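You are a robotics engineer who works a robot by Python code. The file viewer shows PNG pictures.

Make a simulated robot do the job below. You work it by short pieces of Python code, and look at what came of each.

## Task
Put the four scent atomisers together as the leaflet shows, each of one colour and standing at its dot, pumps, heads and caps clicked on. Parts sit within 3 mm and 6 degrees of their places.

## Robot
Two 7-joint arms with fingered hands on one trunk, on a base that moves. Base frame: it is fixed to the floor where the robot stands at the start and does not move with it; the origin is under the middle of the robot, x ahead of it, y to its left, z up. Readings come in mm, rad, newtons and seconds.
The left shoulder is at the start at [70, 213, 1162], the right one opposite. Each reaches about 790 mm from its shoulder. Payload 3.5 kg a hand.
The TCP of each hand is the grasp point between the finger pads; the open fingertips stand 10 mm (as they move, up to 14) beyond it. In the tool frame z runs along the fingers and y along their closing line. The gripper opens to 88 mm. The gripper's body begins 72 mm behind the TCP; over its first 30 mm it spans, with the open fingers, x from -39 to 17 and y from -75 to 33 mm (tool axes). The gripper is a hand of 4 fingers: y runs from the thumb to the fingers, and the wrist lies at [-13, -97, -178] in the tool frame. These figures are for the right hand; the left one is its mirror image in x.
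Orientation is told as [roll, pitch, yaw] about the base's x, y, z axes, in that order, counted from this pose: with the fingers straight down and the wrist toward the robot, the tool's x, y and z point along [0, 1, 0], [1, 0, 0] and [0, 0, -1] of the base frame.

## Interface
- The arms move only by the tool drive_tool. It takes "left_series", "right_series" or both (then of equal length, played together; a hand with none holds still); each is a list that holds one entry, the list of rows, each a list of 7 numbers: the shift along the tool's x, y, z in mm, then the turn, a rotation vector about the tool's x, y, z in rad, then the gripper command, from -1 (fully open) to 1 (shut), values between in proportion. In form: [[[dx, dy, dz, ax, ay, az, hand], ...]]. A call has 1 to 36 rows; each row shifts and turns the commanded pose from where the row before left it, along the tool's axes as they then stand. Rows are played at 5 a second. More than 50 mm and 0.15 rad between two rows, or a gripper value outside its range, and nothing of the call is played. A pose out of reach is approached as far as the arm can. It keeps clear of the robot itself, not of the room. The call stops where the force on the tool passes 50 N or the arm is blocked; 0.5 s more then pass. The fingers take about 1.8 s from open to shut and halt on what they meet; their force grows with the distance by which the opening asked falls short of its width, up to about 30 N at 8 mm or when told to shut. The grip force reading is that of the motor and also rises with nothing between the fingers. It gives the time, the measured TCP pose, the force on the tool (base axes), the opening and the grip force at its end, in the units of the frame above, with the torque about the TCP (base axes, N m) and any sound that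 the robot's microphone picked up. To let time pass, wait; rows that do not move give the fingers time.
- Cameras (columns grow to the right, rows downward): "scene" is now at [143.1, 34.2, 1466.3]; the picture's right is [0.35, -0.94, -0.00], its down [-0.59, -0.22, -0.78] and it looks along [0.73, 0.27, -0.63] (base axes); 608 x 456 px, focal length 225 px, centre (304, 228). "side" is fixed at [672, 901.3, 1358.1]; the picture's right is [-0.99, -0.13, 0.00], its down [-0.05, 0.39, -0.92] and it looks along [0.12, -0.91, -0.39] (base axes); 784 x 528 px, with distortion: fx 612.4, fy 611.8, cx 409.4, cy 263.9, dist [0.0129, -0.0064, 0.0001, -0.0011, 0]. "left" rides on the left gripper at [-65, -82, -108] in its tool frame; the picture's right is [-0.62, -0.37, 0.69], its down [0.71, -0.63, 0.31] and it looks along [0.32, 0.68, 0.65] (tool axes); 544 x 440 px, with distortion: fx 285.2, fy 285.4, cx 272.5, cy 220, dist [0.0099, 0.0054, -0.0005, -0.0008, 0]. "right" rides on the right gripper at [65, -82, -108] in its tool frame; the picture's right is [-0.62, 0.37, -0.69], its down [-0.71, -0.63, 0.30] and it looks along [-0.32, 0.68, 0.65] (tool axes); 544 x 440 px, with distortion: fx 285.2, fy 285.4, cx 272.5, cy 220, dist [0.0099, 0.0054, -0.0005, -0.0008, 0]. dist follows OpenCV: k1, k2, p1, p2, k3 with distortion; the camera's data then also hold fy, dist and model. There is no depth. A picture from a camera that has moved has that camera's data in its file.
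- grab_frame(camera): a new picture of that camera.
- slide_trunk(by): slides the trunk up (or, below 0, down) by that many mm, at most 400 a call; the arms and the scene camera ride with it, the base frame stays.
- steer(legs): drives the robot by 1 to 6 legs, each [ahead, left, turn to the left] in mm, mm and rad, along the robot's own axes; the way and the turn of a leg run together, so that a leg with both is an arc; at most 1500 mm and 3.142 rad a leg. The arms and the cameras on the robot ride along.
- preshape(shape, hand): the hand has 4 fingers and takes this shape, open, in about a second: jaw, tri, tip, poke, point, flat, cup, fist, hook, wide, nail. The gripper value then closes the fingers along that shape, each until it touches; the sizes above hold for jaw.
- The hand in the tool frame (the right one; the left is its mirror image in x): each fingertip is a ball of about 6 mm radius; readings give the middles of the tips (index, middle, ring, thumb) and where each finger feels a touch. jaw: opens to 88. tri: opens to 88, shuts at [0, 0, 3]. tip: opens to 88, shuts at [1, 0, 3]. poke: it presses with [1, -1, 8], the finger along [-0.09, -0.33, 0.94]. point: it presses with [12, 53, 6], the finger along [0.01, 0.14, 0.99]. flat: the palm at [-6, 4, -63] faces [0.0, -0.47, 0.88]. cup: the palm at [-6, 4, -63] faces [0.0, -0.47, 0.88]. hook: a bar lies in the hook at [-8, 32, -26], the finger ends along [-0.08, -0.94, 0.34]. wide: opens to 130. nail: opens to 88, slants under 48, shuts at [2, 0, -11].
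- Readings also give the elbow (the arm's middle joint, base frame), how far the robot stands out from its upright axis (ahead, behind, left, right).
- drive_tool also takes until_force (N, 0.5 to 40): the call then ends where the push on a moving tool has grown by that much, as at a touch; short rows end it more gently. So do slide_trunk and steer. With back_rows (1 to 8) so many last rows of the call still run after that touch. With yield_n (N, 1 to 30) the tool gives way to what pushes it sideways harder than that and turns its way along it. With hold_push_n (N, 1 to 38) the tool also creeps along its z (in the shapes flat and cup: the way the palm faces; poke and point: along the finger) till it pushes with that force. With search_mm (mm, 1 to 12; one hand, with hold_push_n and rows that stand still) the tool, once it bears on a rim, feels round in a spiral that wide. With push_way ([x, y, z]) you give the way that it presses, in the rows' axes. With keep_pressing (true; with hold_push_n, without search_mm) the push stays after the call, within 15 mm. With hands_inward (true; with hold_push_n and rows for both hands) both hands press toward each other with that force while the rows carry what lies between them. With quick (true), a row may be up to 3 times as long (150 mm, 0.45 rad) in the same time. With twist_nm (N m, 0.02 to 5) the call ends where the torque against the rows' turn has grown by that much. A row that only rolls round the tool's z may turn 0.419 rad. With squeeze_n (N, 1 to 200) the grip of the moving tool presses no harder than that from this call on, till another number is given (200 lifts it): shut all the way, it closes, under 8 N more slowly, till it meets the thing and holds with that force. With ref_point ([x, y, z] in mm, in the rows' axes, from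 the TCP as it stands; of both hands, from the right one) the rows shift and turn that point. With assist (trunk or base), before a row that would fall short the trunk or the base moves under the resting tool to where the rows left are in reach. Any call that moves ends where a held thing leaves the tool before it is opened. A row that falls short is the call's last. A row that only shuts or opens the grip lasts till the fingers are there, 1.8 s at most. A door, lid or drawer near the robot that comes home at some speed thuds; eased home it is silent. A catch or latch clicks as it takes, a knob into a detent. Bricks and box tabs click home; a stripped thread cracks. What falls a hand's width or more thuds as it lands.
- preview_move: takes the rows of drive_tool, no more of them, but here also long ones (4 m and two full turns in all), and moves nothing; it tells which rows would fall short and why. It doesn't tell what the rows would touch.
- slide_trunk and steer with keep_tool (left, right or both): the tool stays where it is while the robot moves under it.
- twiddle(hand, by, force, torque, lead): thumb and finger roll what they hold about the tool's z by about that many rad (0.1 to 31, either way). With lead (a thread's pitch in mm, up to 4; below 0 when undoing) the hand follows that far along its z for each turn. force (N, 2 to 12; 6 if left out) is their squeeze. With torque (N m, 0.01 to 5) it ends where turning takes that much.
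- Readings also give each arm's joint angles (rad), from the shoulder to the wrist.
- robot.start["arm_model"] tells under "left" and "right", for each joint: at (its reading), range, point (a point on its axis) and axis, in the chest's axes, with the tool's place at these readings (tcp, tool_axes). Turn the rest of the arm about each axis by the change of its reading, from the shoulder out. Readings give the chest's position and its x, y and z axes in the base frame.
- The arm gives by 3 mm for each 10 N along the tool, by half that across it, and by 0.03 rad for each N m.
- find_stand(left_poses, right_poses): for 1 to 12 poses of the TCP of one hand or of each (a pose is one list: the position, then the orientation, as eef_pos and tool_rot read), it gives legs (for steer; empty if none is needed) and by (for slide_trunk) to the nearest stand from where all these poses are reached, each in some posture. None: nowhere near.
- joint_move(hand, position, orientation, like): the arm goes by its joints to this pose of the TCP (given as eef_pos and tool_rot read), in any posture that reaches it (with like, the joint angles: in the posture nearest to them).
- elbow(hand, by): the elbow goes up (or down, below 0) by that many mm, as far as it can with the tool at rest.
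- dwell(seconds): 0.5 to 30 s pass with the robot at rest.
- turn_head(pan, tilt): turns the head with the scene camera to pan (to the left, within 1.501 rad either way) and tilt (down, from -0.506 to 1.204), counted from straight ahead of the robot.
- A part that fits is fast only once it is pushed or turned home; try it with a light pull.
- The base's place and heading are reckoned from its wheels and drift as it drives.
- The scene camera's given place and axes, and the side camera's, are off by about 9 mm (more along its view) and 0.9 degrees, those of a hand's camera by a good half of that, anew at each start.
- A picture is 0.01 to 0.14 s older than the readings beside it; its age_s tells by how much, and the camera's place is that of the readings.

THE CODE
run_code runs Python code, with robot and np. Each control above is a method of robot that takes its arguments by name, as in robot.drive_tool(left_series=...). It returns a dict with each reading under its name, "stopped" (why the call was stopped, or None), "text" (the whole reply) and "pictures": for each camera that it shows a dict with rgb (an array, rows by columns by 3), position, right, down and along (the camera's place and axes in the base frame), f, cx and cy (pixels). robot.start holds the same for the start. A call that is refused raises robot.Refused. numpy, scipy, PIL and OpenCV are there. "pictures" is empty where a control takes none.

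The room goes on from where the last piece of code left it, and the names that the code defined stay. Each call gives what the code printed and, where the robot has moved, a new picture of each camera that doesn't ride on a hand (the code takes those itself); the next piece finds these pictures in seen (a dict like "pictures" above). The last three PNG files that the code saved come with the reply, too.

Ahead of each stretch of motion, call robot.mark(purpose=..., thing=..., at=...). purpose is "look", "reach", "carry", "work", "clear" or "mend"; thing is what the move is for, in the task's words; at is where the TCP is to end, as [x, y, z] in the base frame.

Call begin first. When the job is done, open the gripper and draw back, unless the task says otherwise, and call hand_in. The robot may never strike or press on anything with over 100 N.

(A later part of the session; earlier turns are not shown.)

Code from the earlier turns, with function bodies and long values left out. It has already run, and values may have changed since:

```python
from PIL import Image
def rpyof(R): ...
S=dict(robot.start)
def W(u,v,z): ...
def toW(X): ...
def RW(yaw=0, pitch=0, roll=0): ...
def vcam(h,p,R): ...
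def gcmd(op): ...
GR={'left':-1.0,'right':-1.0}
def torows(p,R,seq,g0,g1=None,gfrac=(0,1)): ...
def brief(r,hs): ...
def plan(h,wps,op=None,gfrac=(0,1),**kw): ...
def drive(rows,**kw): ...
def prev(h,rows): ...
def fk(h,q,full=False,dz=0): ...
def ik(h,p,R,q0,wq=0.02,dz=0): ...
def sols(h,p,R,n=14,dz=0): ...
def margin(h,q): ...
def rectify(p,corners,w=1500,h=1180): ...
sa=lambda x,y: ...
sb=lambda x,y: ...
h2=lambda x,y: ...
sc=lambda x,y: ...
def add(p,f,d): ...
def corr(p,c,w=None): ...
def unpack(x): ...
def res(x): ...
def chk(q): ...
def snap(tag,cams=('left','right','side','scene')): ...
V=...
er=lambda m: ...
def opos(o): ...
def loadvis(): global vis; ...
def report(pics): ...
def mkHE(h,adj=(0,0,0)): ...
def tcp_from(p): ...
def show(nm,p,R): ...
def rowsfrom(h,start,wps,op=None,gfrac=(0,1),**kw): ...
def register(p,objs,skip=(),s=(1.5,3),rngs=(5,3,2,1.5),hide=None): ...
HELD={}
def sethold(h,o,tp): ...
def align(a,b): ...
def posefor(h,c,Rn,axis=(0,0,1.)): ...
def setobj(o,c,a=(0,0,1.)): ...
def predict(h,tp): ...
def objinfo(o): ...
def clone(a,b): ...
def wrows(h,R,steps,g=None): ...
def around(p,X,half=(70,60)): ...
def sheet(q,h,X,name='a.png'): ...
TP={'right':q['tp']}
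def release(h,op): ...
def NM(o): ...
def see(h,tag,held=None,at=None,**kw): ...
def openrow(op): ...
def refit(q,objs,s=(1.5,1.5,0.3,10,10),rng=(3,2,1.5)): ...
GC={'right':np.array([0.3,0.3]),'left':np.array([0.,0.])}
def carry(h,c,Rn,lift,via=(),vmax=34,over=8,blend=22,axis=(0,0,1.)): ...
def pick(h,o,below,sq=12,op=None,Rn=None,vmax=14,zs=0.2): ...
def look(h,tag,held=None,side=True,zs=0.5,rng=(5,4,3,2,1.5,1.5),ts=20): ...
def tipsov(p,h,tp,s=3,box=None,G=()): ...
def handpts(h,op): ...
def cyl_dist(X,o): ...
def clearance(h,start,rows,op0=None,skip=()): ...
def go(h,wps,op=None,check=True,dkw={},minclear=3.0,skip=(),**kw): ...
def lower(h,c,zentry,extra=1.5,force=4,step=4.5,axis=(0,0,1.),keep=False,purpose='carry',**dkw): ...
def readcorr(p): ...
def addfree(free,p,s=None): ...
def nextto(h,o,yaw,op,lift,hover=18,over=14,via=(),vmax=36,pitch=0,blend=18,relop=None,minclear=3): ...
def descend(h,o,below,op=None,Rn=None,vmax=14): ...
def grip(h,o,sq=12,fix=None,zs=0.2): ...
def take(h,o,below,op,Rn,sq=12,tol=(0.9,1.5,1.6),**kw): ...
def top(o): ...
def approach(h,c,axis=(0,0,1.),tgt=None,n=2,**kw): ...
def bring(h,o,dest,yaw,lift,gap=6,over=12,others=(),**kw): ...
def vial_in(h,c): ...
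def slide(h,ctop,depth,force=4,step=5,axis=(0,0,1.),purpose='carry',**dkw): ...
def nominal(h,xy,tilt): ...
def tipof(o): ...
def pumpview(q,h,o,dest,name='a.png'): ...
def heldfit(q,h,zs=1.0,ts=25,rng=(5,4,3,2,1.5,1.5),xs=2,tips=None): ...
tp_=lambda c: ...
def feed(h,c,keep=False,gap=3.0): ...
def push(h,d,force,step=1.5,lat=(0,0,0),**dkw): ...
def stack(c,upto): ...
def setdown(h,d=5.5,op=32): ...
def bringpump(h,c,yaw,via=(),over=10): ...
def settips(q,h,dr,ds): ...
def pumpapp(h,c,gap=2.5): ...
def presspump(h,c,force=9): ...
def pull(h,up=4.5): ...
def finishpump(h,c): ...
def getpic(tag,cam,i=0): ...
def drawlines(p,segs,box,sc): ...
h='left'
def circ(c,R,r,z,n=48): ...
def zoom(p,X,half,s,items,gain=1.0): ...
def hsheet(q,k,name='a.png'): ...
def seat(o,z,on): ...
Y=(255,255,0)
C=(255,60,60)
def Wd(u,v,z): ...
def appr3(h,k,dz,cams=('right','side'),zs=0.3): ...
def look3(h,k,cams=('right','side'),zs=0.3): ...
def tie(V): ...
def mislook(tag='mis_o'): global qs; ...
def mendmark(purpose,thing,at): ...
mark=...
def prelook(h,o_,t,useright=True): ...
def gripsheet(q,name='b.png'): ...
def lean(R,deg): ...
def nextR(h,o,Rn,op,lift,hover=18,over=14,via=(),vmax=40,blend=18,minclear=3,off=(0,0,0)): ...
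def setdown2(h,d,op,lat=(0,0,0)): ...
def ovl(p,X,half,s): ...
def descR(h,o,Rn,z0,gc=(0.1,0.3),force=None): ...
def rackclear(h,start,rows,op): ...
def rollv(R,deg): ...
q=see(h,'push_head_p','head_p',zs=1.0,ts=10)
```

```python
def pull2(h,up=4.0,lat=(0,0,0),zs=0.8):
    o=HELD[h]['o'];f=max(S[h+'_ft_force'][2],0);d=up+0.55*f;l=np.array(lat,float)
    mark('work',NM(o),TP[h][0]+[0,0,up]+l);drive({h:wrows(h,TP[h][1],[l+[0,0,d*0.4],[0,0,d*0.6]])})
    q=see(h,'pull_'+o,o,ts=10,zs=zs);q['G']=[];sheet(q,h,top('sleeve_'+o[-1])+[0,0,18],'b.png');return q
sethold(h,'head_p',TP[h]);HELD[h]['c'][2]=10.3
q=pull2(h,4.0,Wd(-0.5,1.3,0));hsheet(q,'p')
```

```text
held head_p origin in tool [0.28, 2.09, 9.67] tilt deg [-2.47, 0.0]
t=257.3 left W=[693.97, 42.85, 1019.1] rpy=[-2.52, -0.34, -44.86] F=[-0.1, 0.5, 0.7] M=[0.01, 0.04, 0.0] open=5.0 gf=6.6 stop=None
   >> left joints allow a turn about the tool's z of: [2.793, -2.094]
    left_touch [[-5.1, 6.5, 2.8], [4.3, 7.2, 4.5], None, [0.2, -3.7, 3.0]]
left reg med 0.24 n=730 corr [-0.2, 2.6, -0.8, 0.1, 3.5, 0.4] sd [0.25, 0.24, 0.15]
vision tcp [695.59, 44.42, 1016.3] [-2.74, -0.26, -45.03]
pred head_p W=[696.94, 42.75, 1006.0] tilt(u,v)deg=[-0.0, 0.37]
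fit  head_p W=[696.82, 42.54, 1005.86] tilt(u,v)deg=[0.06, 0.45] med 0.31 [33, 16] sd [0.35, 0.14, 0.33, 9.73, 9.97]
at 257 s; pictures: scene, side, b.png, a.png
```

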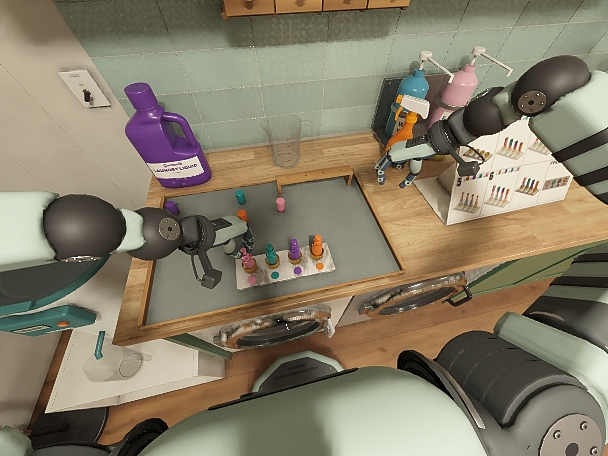

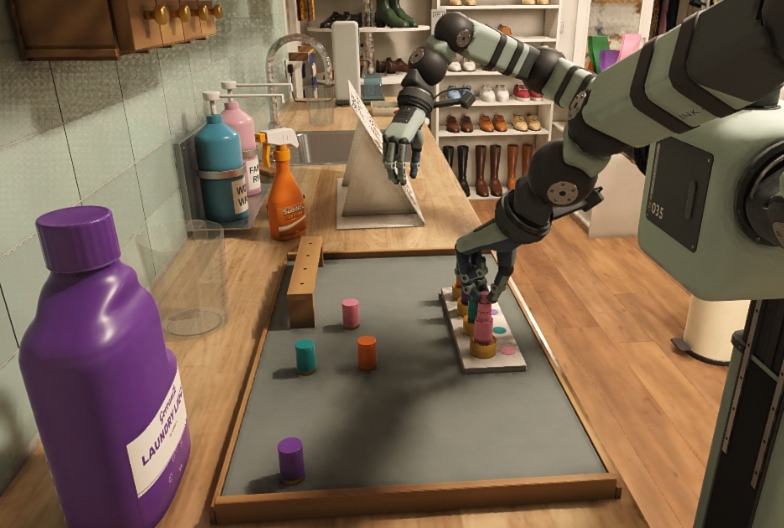

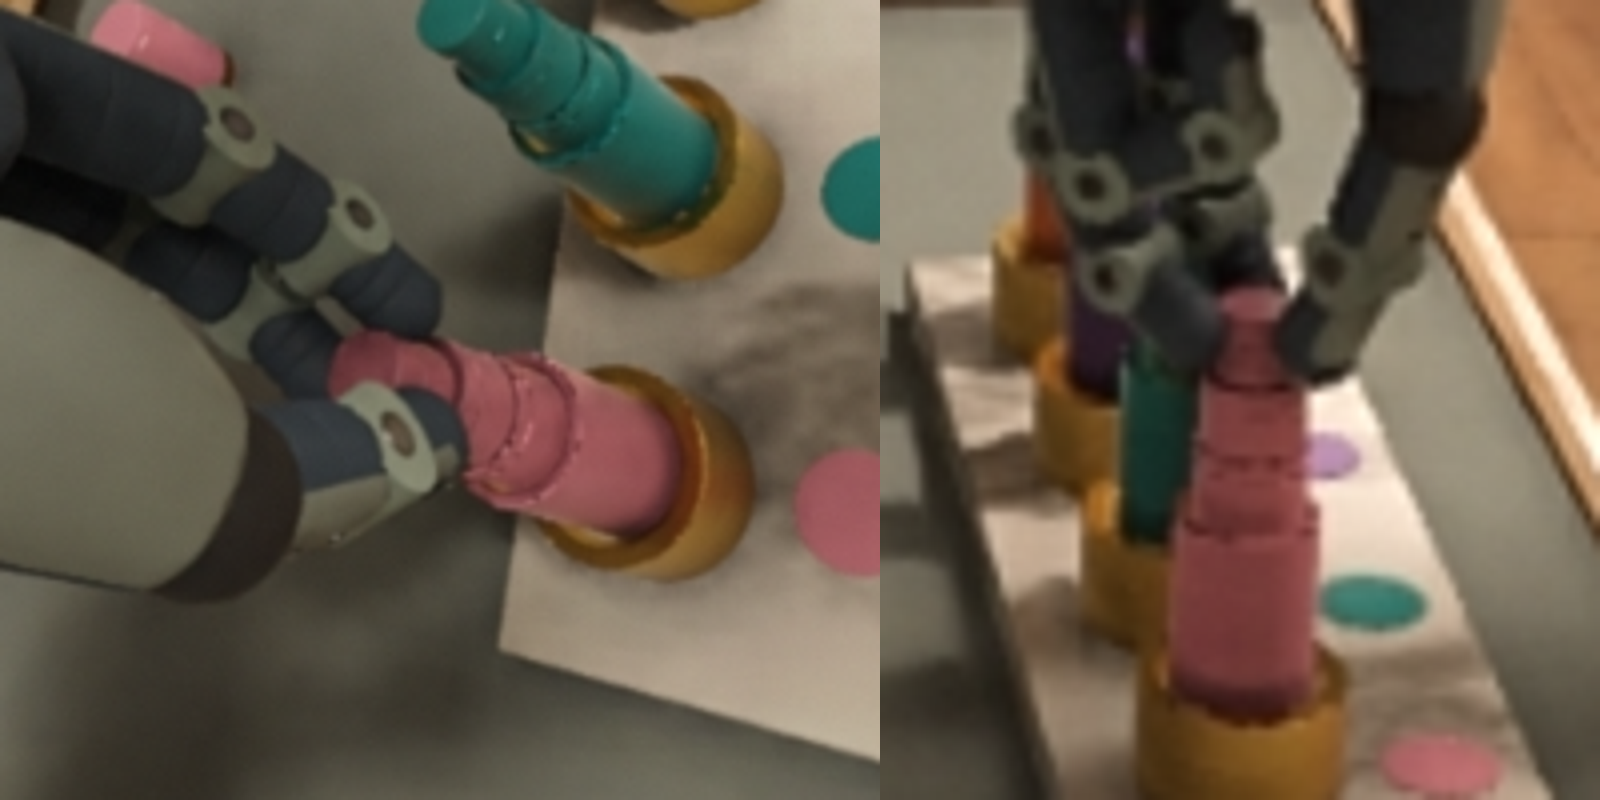

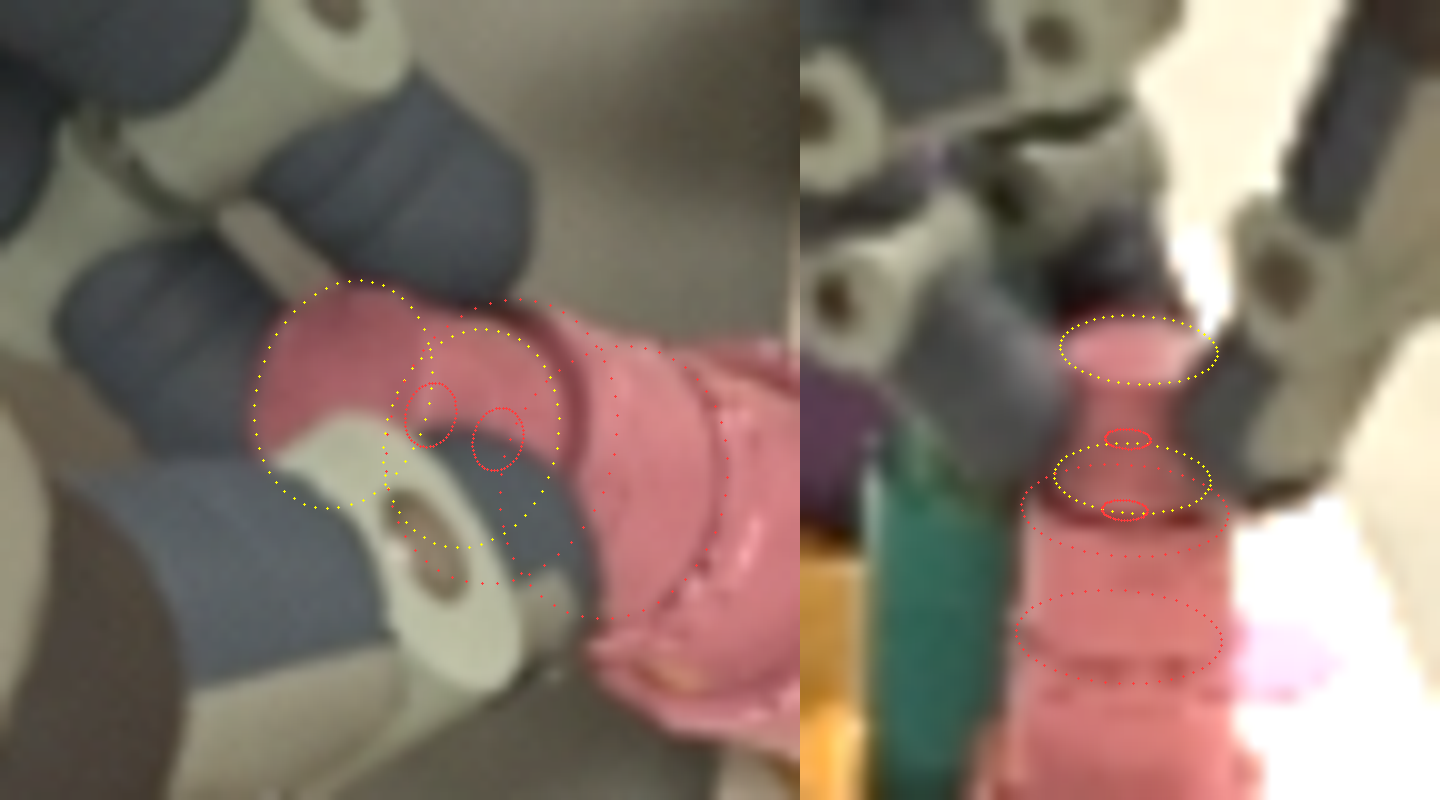

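```python
setdown2(h,4.0,24,Wd(0,0.3,0))
for o_,z in(('vial_p',934.7),('pump_p',991.5),('head_p',1003.0)): setobj(o_,W(696.9,42.6,z))
q=nextR(h,'cap_o',RW(-45),38,lift=32,hover=17,over=20,via=[(W(780,48,1035),None)],vmax=42)
refit(q,['cap_o'],s=(1.5,1.5,0.05,0.5,0.5));sheet(q,h,opos('cap_o')+[0,0,30]);print(S['left_fingertips'])
```

```text
t=258.0 left W=[695.22, 43.39, 1015.3] rpy=[-2.52, -0.46, -44.86] F=[-0.5, 0.8, 1.8] M=[0.03, -0.05, -0.05] open=5.0 gf=7.4 stop=None
   >> left joints allow a turn about the tool's z of: [2.793, -2.094]
    left_touch [[-5.7, 6.3, 3.0], [5.1, 6.8, 3.9], None, [0.2, -4.2, 3.1]]
t=259.4 left W=[694.98, 43.24, 1014.7] rpy=[-2.52, -0.34, -44.86] F=[-0.6, 0.0, -0.1] M=[-0.01, 0.0, 0.01] open=22.4 gf=0.1 stop=None
   >> left joints allow a turn about the tool's z of: [2.793, -2.094]
clear [(4.3, 'head_p', 1), (7.3, 'pump_p', 1), (12.2, 'vial_p', 1), (12.8, 'cap_o', 8)]
t=261.5 left W=[848.04, 50.11, 977.4] rpy=[0.0, -0.11, -44.75] F=[-0.2, -0.8, 0.7] M=[0.0, 0.0, 0.02] open=36.2 gf=0.1 stop=None
   >> left joints allow a turn about the tool's z of: [3.316, -1.92]
left reg med 0.17 n=213 corr [0.0, 3.8, -0.2, 5.8, -3.3, -1.0] sd [0.4, 0.41, 0.24]
vision tcp [849.24, 49.95, 975.45] [0.0, -0.26, -44.98]
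target     [848.31, 49.86, 977.28] [0.0, 0.0, -45.0]
refit cap_o W=[848.07, 49.46, 920.94] tilt(u,v)deg=[0.0, 0.0] [89, 61]
[[-8.3, 24.6, 4.3], [7.1, 25.3, 3.6], [20.9, -6.9, -47.6], [0.7, -25.9, 3.3]]
at 261 s; pictures: scene, side, a.png
```

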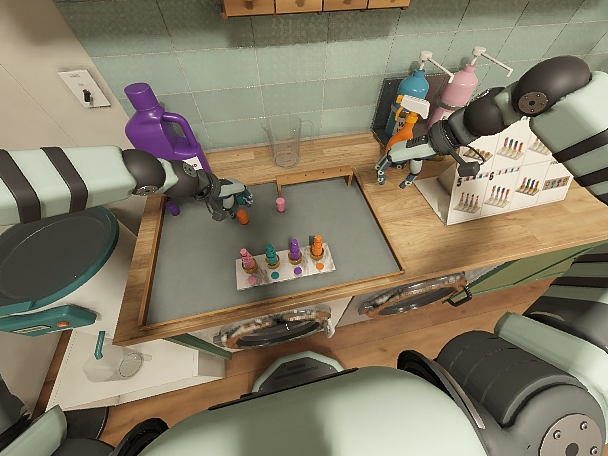

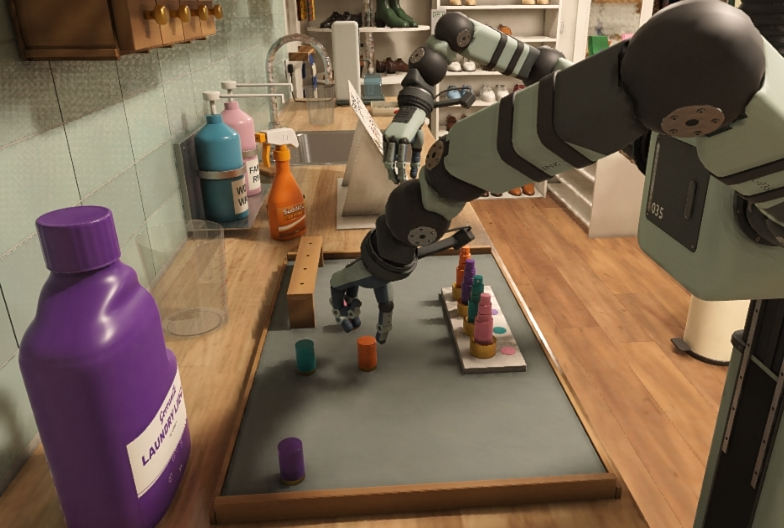

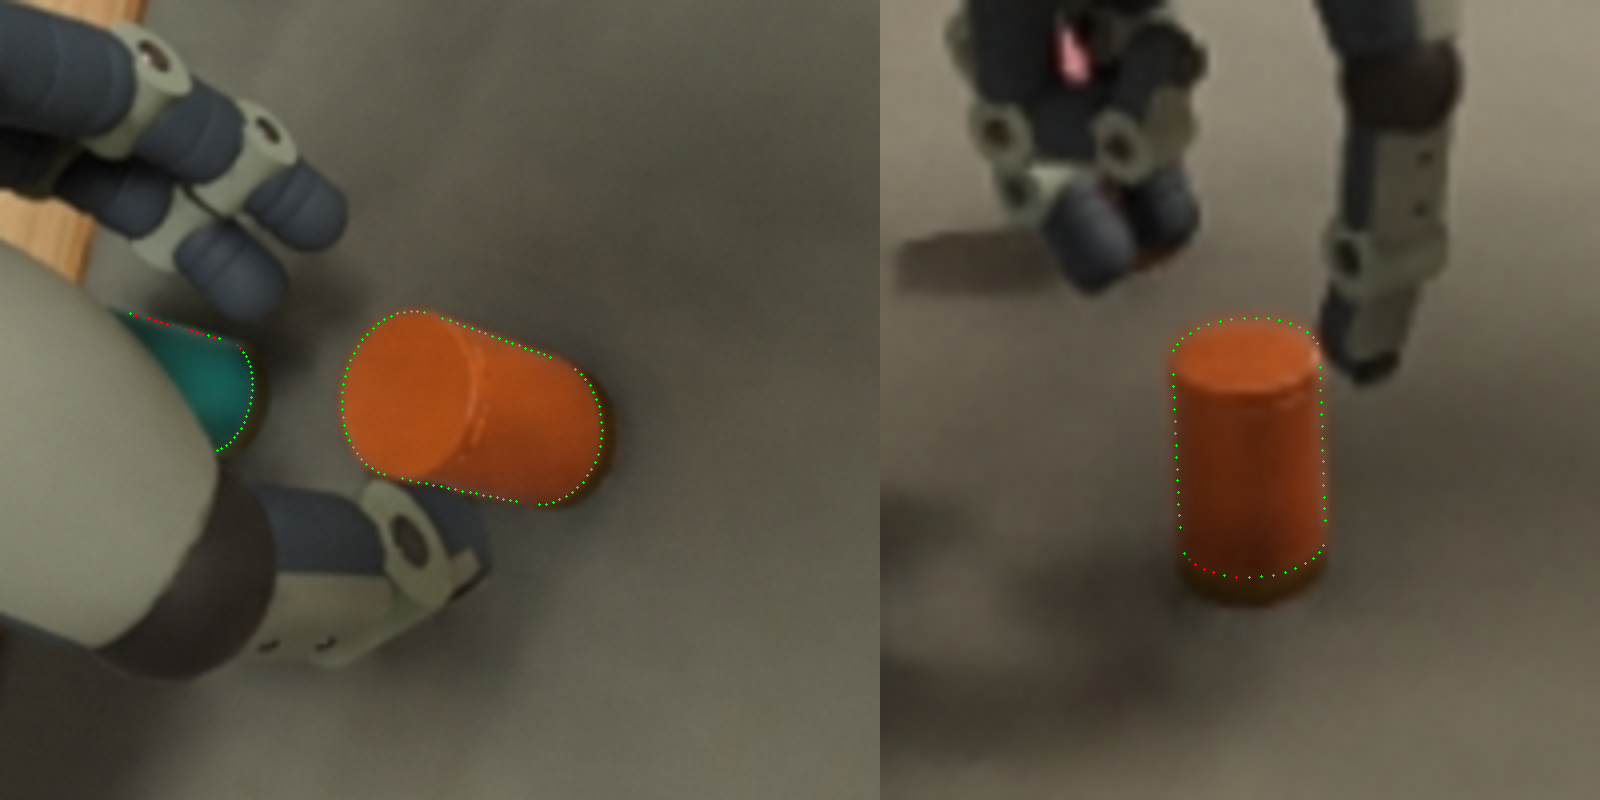

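```python
GC['left']=np.array([0.1,-0.9])
q=take(h,'cap_o',11,None,RW(-45),sq=14,tol=(1.0,1.5,2.5))
```

```text
t=262.5 left W=[846.67, 48.57, 952.9] rpy=[0.0, 0.0, -44.75] F=[0.2, -0.1, 0.1] M=[-0.01, -0.03, -0.01] open=36.3 gf=0.1 stop=None
   >> left joints allow a turn about the tool's z of: [3.316, -1.92]
left reg med 0.14 n=191 corr [-0.1, 1.7, -0.9, 4.0, -4.9, -2.0] sd [0.48, 0.37, 0.26]
vision tcp [848.76, 48.83, 950.74] [0.05, -0.24, -44.84]
left to go (tool) [-0.14, -0.04, 1.46]
t=264.0 left W=[846.72, 48.77, 953.0] rpy=[0.0, 0.0, -44.75] F=[-0.9, 0.8, 0.7] M=[0.03, 0.0, 0.03] open=16.4 gf=14.5 stop=None
   >> left joints allow a turn about the tool's z of: [3.316, -1.92]
    left_touch [[-6.5, 9.6, 3.5], [4.9, 11.9, 3.3], None, [-0.3, -10.5, 2.1]]
left reg med 0.10 n=97 corr [-0.3, 0.9, -0.3, -0.9, -0.9, -0.8] sd [0.77, 0.77, 0.67]
vision tcp [848.88, 48.73, 950.21] [0.05, 0.11, -44.75]
moved [0.97, -0.36, 0.26] cap_o W=[849.04, 49.1, 921.2] tilt(u,v)deg=[0.8, -0.91] [[-7.7, 13.1, 3.3], [7.4, 15.4, 3.3], [21.4, -6.4, -50.1], [0.6, -15.3, 2.4]]
held cap_o origin in tool [0.35, -0.08, 29.01] tilt deg [-0.03, 1.09]
at 264 s; pictures: scene, side, b.png
```

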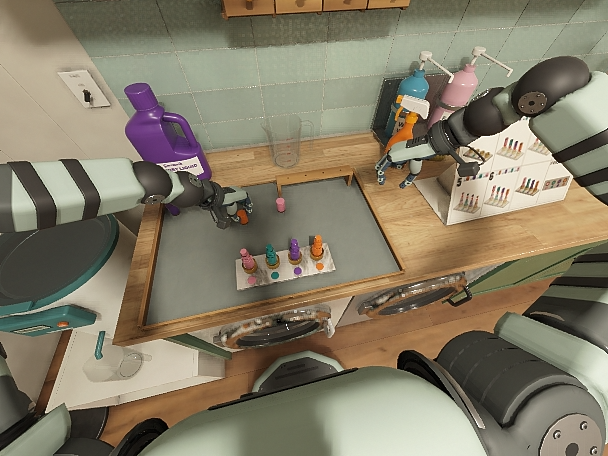

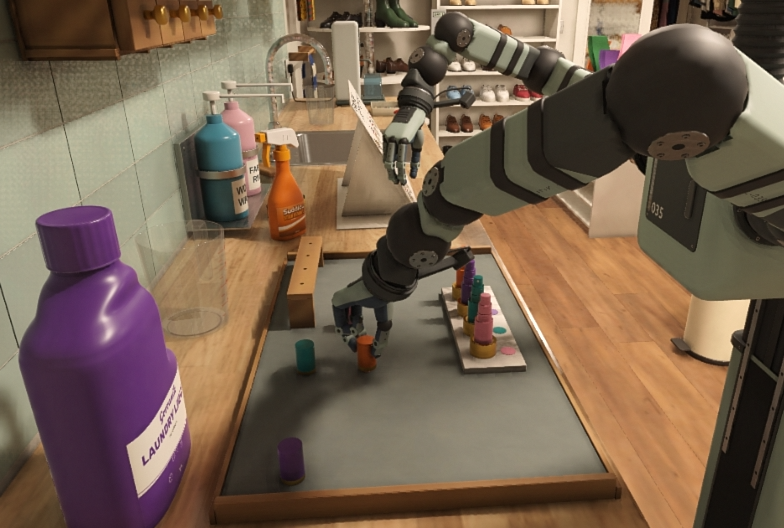

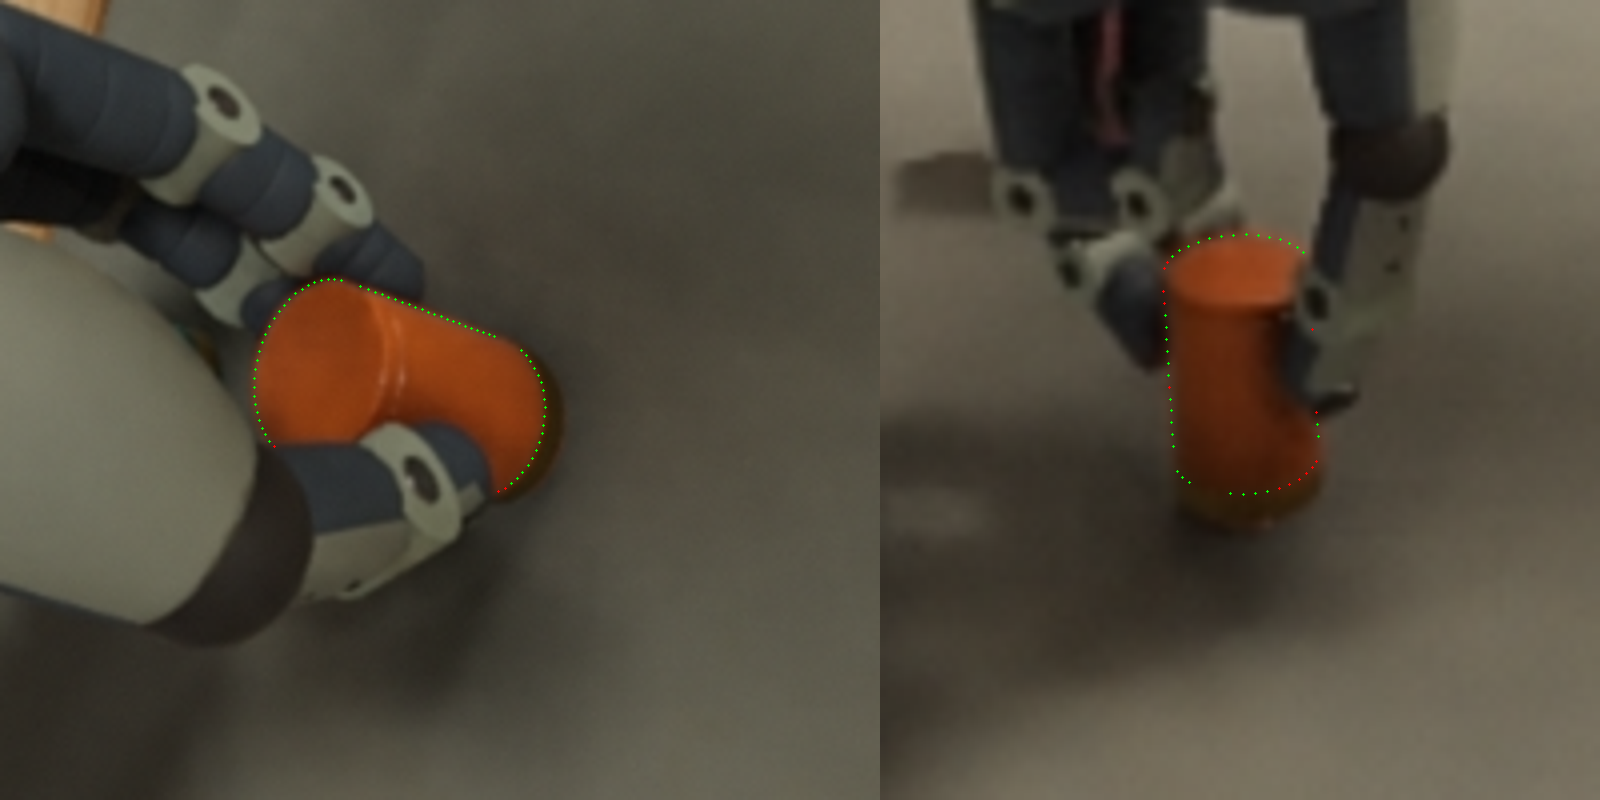

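```python
def csheet(q,k,name='b.png'):
    C_,H_,P_,V_,S_='cap_'+k,'head_'+k,'pump_'+k,'vial_'+k,'sleeve_'+k
    it=[(C_,V['ca_r'],0,Y),(C_,V['ca_r'],V['ca_h'],Y),(H_,V['he_r'],V['he_h'],C),(P_,V['pu_r'],V['pu_h'],C),(S_,V['sl_r'],V['sl_h'],(0,255,255))]
    X=(opos(C_)+top(S_))/2+[0,0,14]
    a=zoom(q['left'],X,(75,57),7,it,1.3);b=zoom(q['side'],X,(22,40),10,it,1.5)
    im=Image.new('RGB',(a.width+b.width,800));im.paste(a,(0,0));im.paste(b,(a.width,0));im.save(name)
q=bring(h,'cap_o','head_o',-45,lift=80,gap=6,over=16,others=('pump_o','sleeve_o'),via=[(W(770,-60,1064),None)])
csheet(q,'o')
```

```text
clear [(8.1, 'head_o', 11), (14.9, 'pump_o', 11), (22.5, 'vial_o', 11), (32.2, 'head_u', 9)]
t=266.6 left W=[691.29, -124.77, 1054.3] rpy=[-0.11, -1.26, -45.09] F=[0.3, 1.0, -0.3] M=[-0.01, -0.03, -0.01] open=16.2 gf=14.0 stop=None
   >> left joints allow a turn about the tool's z of: [2.443, -0.698]
    left_touch [[-6.1, 9.9, 3.0], [6.0, 12.0, 2.7], None, [0.0, -11.2, 1.4]]
target     [694.94, -123.8, 1049.26] [-0.03, -1.09, -45.0]
left reg med 0.19 n=389 corr [0.6, 4.2, -2.5, 4.5, -2.9, -0.4] sd [0.31, 0.29, 0.23]
vision tcp [691.37, -123.22, 1051.71] [-0.04, -1.5, -45.26]
pred cap_o W=[692.08, -123.47, 1022.71] tilt(u,v)deg=[-0.29, 0.3]
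fit  cap_o W=[692.28, -123.18, 1022.72] tilt(u,v)deg=[-0.58, -0.59] med 0.12 [69, 44] sd [0.24, 0.16, 0.19, 5.93, 10.01]
off target [-3.22, 0.72, 2.46]
refit head_o W=[695.26, -123.59, 1002.89] tilt(u,v)deg=[-0.0, 0.0] [0, 13]
refit pump_o W=[694.66, -123.77, 991.5] tilt(u,v)deg=[-0.01, -0.0] [11, 9]
refit sleeve_o W=[695.14, -123.96, 931.02] tilt(u,v)deg=[-0.01, 0.07] [36, 16]
fit  cap_o W=[692.15, -122.91, 1022.51] tilt(u,v)deg=[-0.63, -0.44] med 0.12 [70, 42] sd [0.24, 0.16, 0.19, 5.88, 9.98]
off [-3.12, 0.68, 8.27]
at 267 s; pictures: scene, side, a.png, b.png
```

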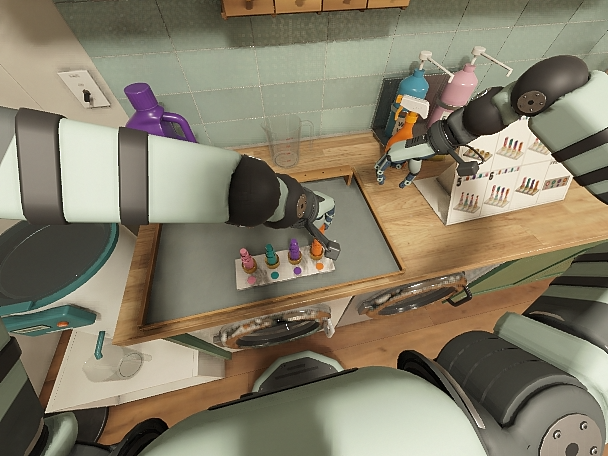

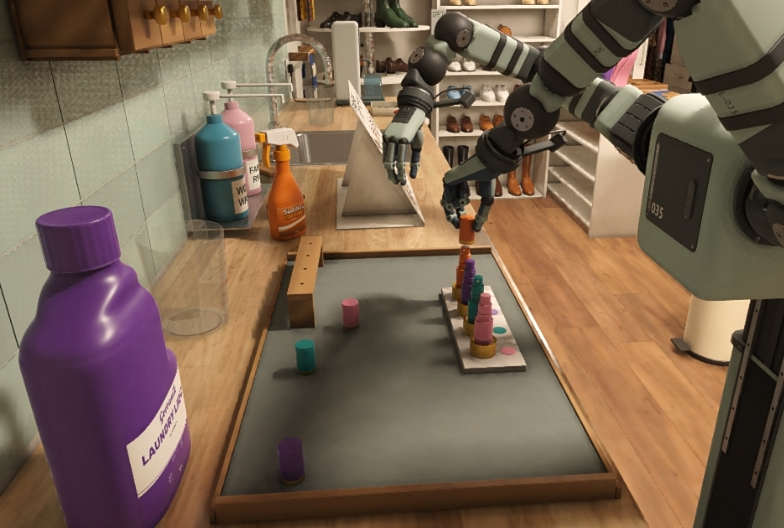

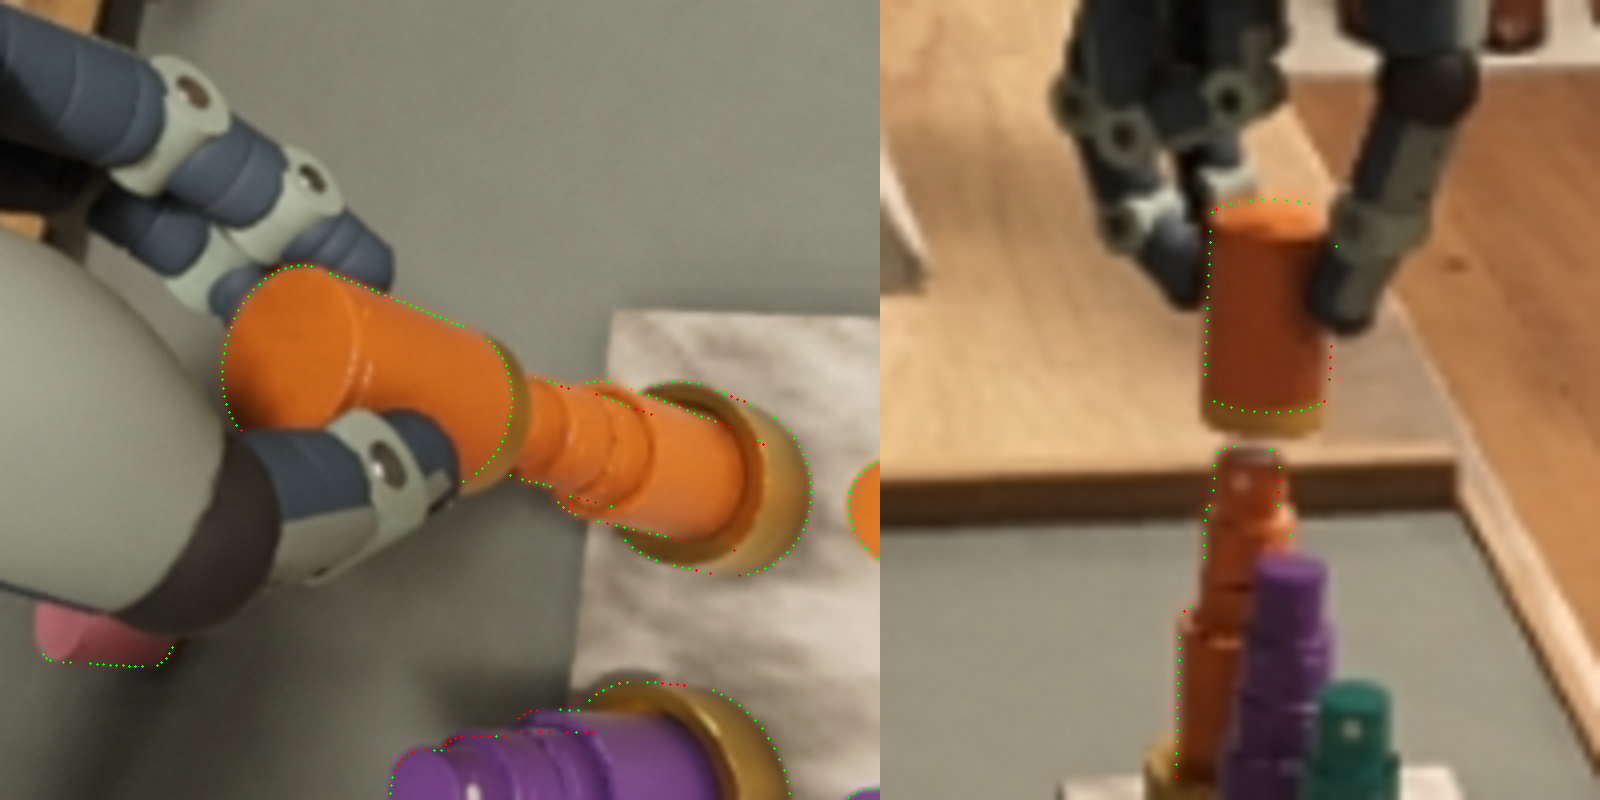

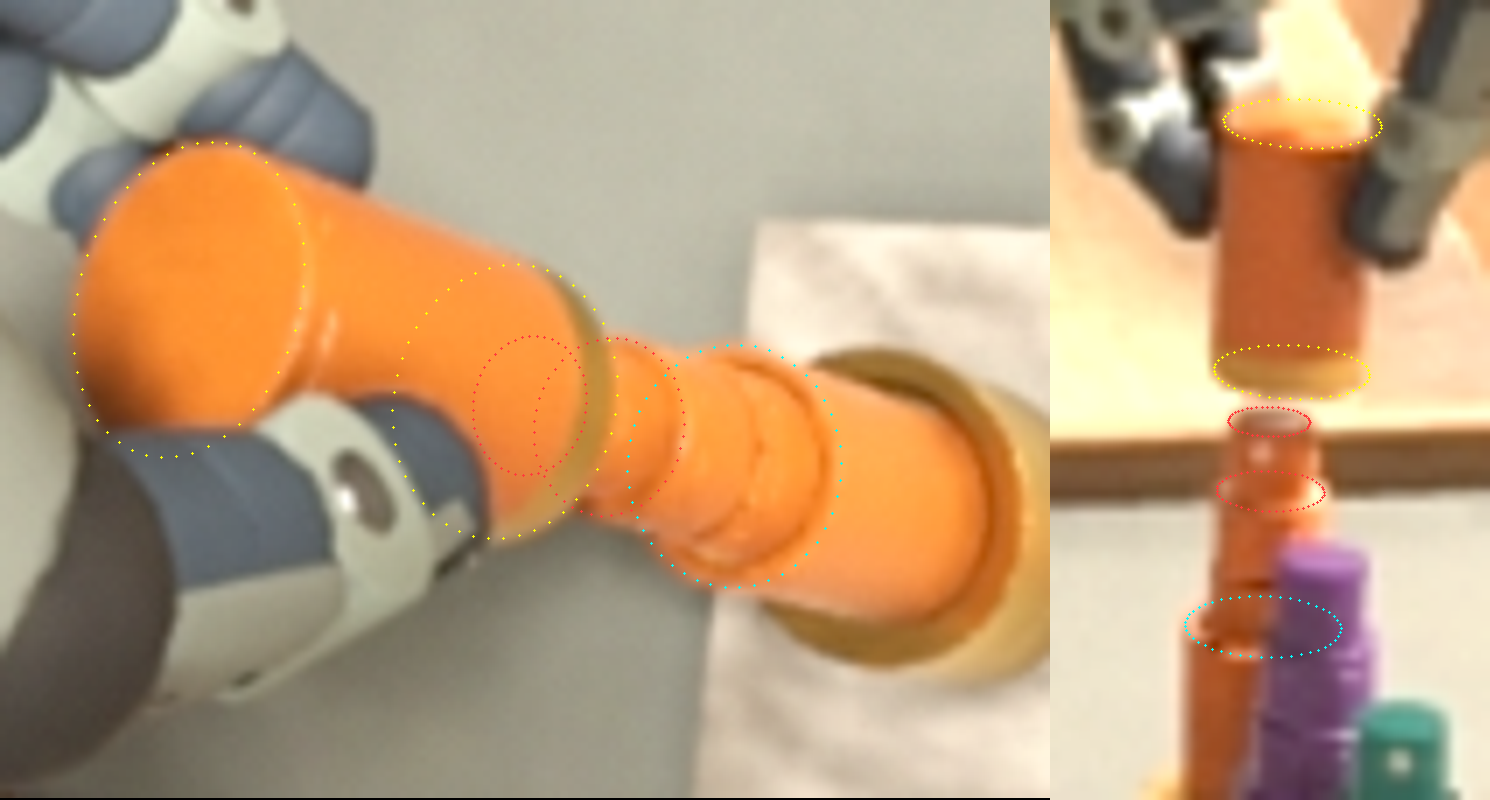

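```python
def capdown(h,k,c,zmid,zend):
    o_='cap_'+k;sethold(h,o_,TP[h]);c=np.array(c,float)
    t0,Rt=posefor(h,np.r_[c[:2],zmid],TP[h][1]);t1,_=posefor(h,np.r_[c[:2],zend],TP[h][1]);mark('carry',NM(o_),t1)
    drive({h:torows(*TP[h],[(t0,Rt),((t0+t1)/2,Rt),(t1,Rt)],GR[h])},until_force=4);TP[h]=(t1,Rt)
    q=see(h,'app_'+o_,o_,zs=0.4,ts=10);print('off axis',np.round(toW(opos(o_)-np.r_[c[:2],0]),2).tolist());csheet(q,k);return q
AX={'o':np.array(W(694.9,-123.8,0))}
q=capdown(h,'o',AX['o'],1018,1005)
```

```text
held cap_o origin in tool [0.68, -0.14, 29.01] tilt deg [-0.79, 1.58]
t=267.8 left W=[695.16, -125.34, 1035.8] rpy=[-0.86, -1.15, -45.09] F=[0.5, 0.5, -0.2] M=[-0.01, 0.0, -0.02] open=16.2 gf=14.4 stop=None
   >> left joints allow a turn about the tool's z of: [2.443, -0.698]
    left_touch [[-6.6, 8.7, 3.1], [5.0, 12.2, 3.1], None, [-0.4, -11.4, 1.5]]
left reg med 0.18 n=392 corr [1.2, 3.6, -1.3, 5.7, -3.4, -0.7] sd [0.26, 0.25, 0.19]
vision tcp [694.82, -123.12, 1033.24] [-0.76, -1.41, -45.3]
pred cap_o W=[695.44, -123.31, 1004.22] tilt(u,v)deg=[0.09, -0.15]
fit  cap_o W=[695.4, -123.28, 1004.25] tilt(u,v)deg=[0.22, -0.24] med 0.18 [69, 48] sd [0.21, 0.14, 0.17, 5.29, 7.55]
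off axis [0.5, 0.52, 1004.25]
at 268 s; pictures: scene, side, b.png
```

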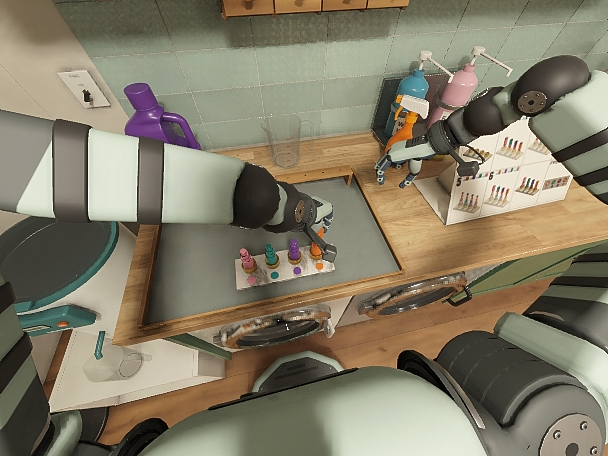

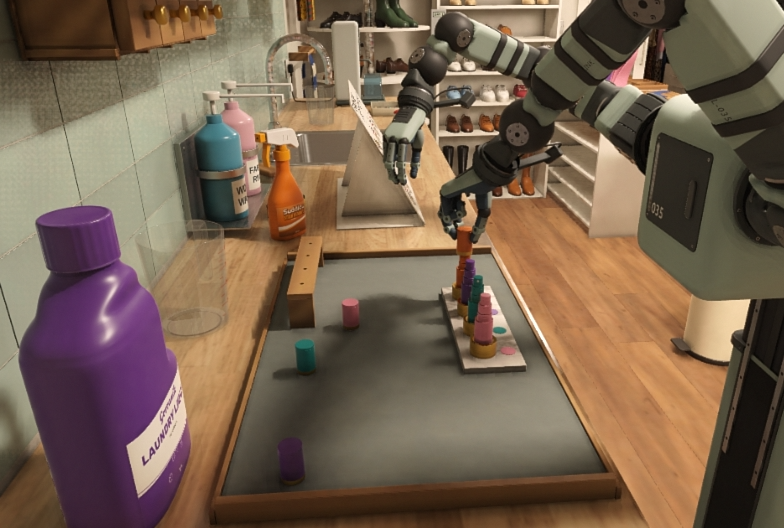

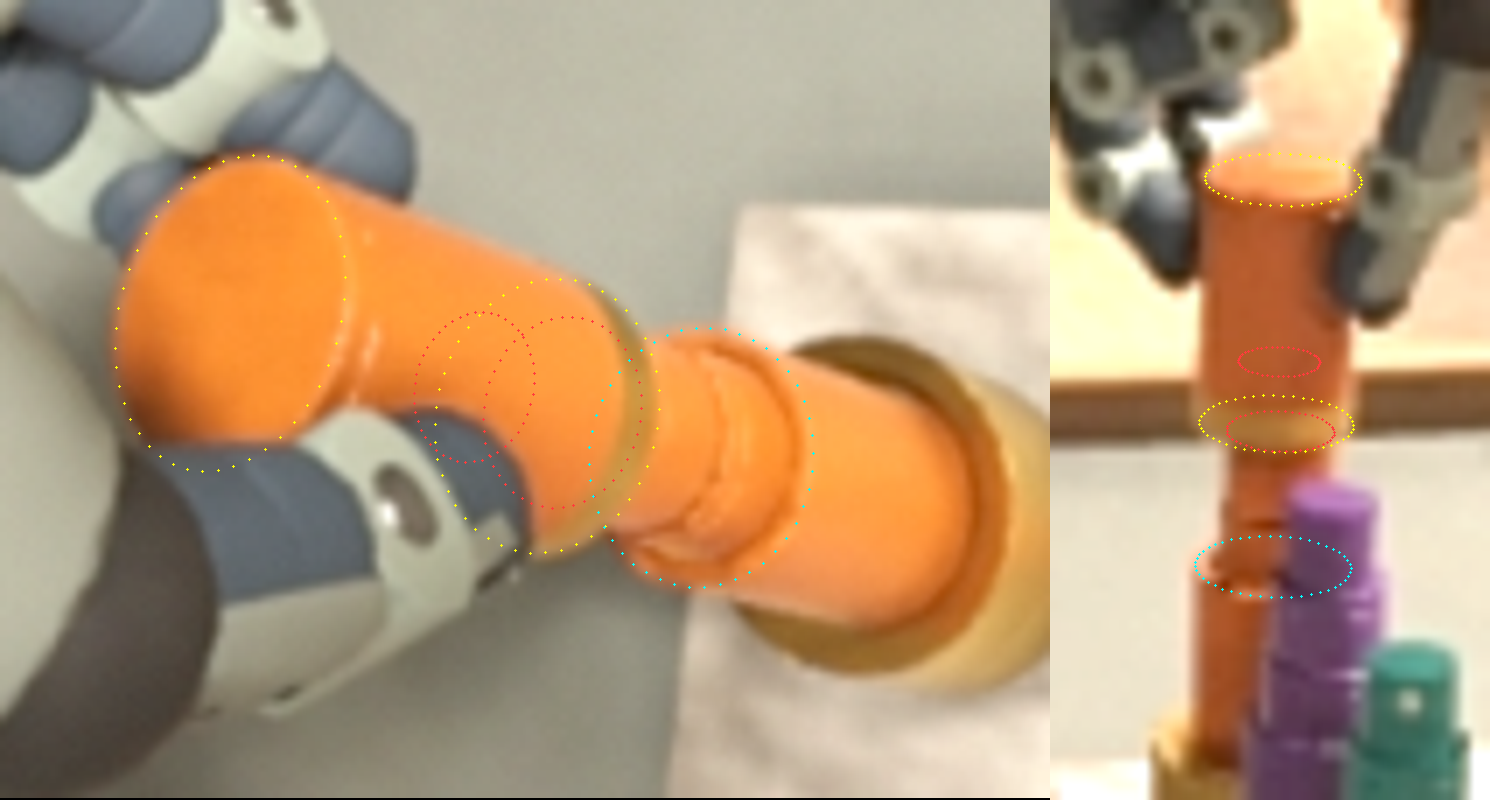

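```python
mark('work',NM('cap_o'),TP[h][0]-[0,0,24])
r=push(h,26,4,step=2.9,lat=Wd(-0.5,-0.5,0))
q=see(h,'slide_cap_o','cap_o',zs=1.0,ts=10);print('above sleeve',np.round(toW(opos('cap_o')-top('sleeve_o')),2).tolist());csheet(q,'o')
```

```text
t=270.5 left W=[695.07, -125.32, 1013.4] rpy=[-0.86, -1.15, -45.09] F=[0.1, -0.1, 0.1] M=[-0.01, -0.02, 0.01] open=16.2 gf=13.7 stop=stopped in row 10 (left hand): the force on the tool changed by as much as was asked; the commanded pose now lies on the row's line, as far along as the tool got
   >> left joints allow a turn about the tool's z of: [2.269, -0.524] | heard: snap | stopped in row 10 (left hand): the force on the tool changed by as much as was asked; the commanded pose now lies on the row's line, as far along as the tool got
    left_touch [[-5.9, 9.4, 3.2], [6.3, 10.9, 2.8], None, [-1.1, -11.0, 1.8]]
left reg med 0.20 n=409 corr [-0.3, 3.5, -0.4, 4.8, -4.1, -3.3] sd [0.22, 0.21, 0.15]
vision tcp [695.41, -123.27, 1009.94] [-0.76, -1.44, -45.3]
pred cap_o W=[696.04, -123.48, 980.92] tilt(u,v)deg=[0.07, -0.13]
fit  cap_o W=[695.64, -123.59, 981.29] tilt(u,v)deg=[0.53, 0.23] med 0.15 [70, 34] sd [0.23, 0.14, 0.2, 5.3, 7.95]
above sleeve [0.5, 0.31, 0.98]
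at 270 s; pictures: scene, side, b.png
```

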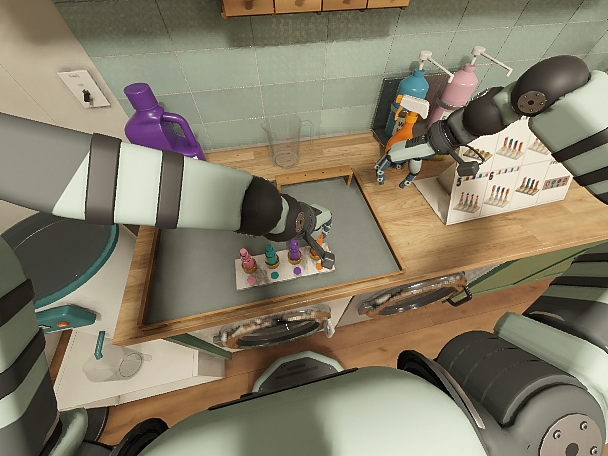

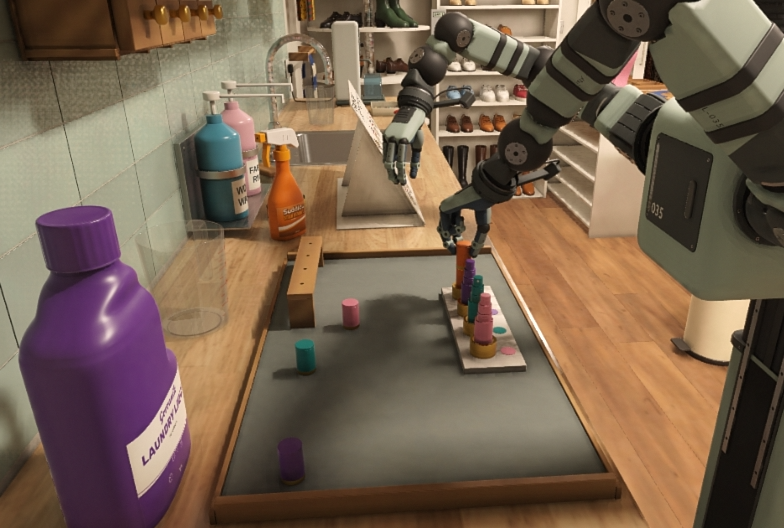

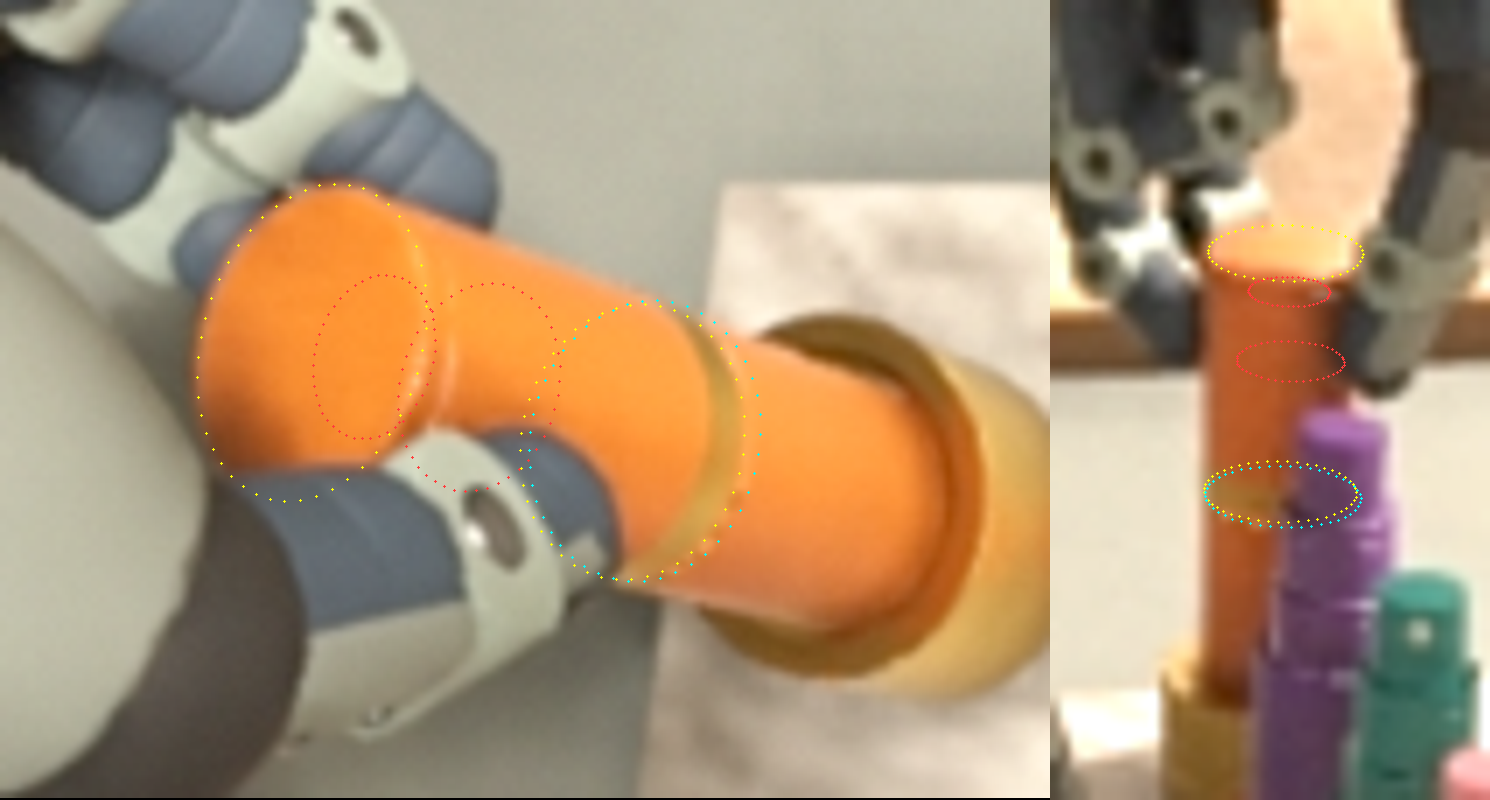

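```python
mark('work',NM('cap_o'),TP[h][0]-[0,0,1])
r=push(h,3.0,8,step=1.5)
q=see(h,'push_cap_o','cap_o',zs=1.0,ts=10);print('above sleeve',np.round(toW(opos('cap_o')-top('sleeve_o')),2).tolist());csheet(q,'o','a.png')
sethold(h,'cap_o',TP[h]);HELD[h]['c'][2]+=0.6
q=pull2(h,4.0,Wd(0,-0.4,0));csheet(q,'o','c.png')
```

```text
t=271.4 left W=[694.19, -125.12, 1011.2] rpy=[-0.74, -1.32, -45.03] F=[-0.6, -0.8, 5.4] M=[-0.01, 0.02, 0.02] open=15.5 gf=13.8 stop=None
   >> left joints allow a turn about the tool's z of: [2.269, -0.524]
    left_touch [[-5.8, 10.1, 3.8], [6.2, 11.2, 3.3], None, [-0.2, -11.1, 3.4]]
left reg med 0.21 n=410 corr [1.1, 3.6, -1.0, 7.6, -5.4, -2.6] sd [0.2, 0.19, 0.14]
vision tcp [694.79, -123.42, 1009.25] [-0.77, -1.65, -45.25]
pred cap_o W=[695.48, -123.7, 980.23] tilt(u,v)deg=[-0.06, 0.03]
fit  cap_o W=[695.23, -123.58, 980.93] tilt(u,v)deg=[0.37, 0.32] med 0.14 [68, 31] sd [0.23, 0.14, 0.21, 5.25, 7.89]
above sleeve [0.1, 0.32, 0.62]
held cap_o origin in tool [0.58, -0.38, 28.31] tilt deg [-0.29, 1.68]
t=272.2 left W=[695.44, -125.91, 1015.7] rpy=[-0.8, -0.97, -45.03] F=[0.3, -0.6, -1.0] M=[-0.01, -0.01, -0.01] open=15.6 gf=13.7 stop=None
   >> left joints allow a turn about the tool's z of: [2.269, -0.524]
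    left_touch [[-5.3, 10.0, 2.6], [6.1, 10.8, 3.1], None, [0.0, -10.5, 3.2]]
left reg med 0.15 n=367 corr [1.5, 3.5, 0.2, 0.4, -0.9, 0.8] sd [0.23, 0.28, 0.18]
vision tcp [695.94, -123.68, 1011.9] [-0.65, -0.97, -45.25]
pred cap_o W=[696.19, -123.57, 982.98] tilt(u,v)deg=[0.76, -0.26]
fit  cap_o W=[696.14, -123.64, 982.8] tilt(u,v)deg=[0.96, 0.3] med 0.09 [69, 34] sd [0.21, 0.14, 0.19, 5.44, 7.76]
at 272 s; pictures: scene, side, a.png, b.png, c.png
```

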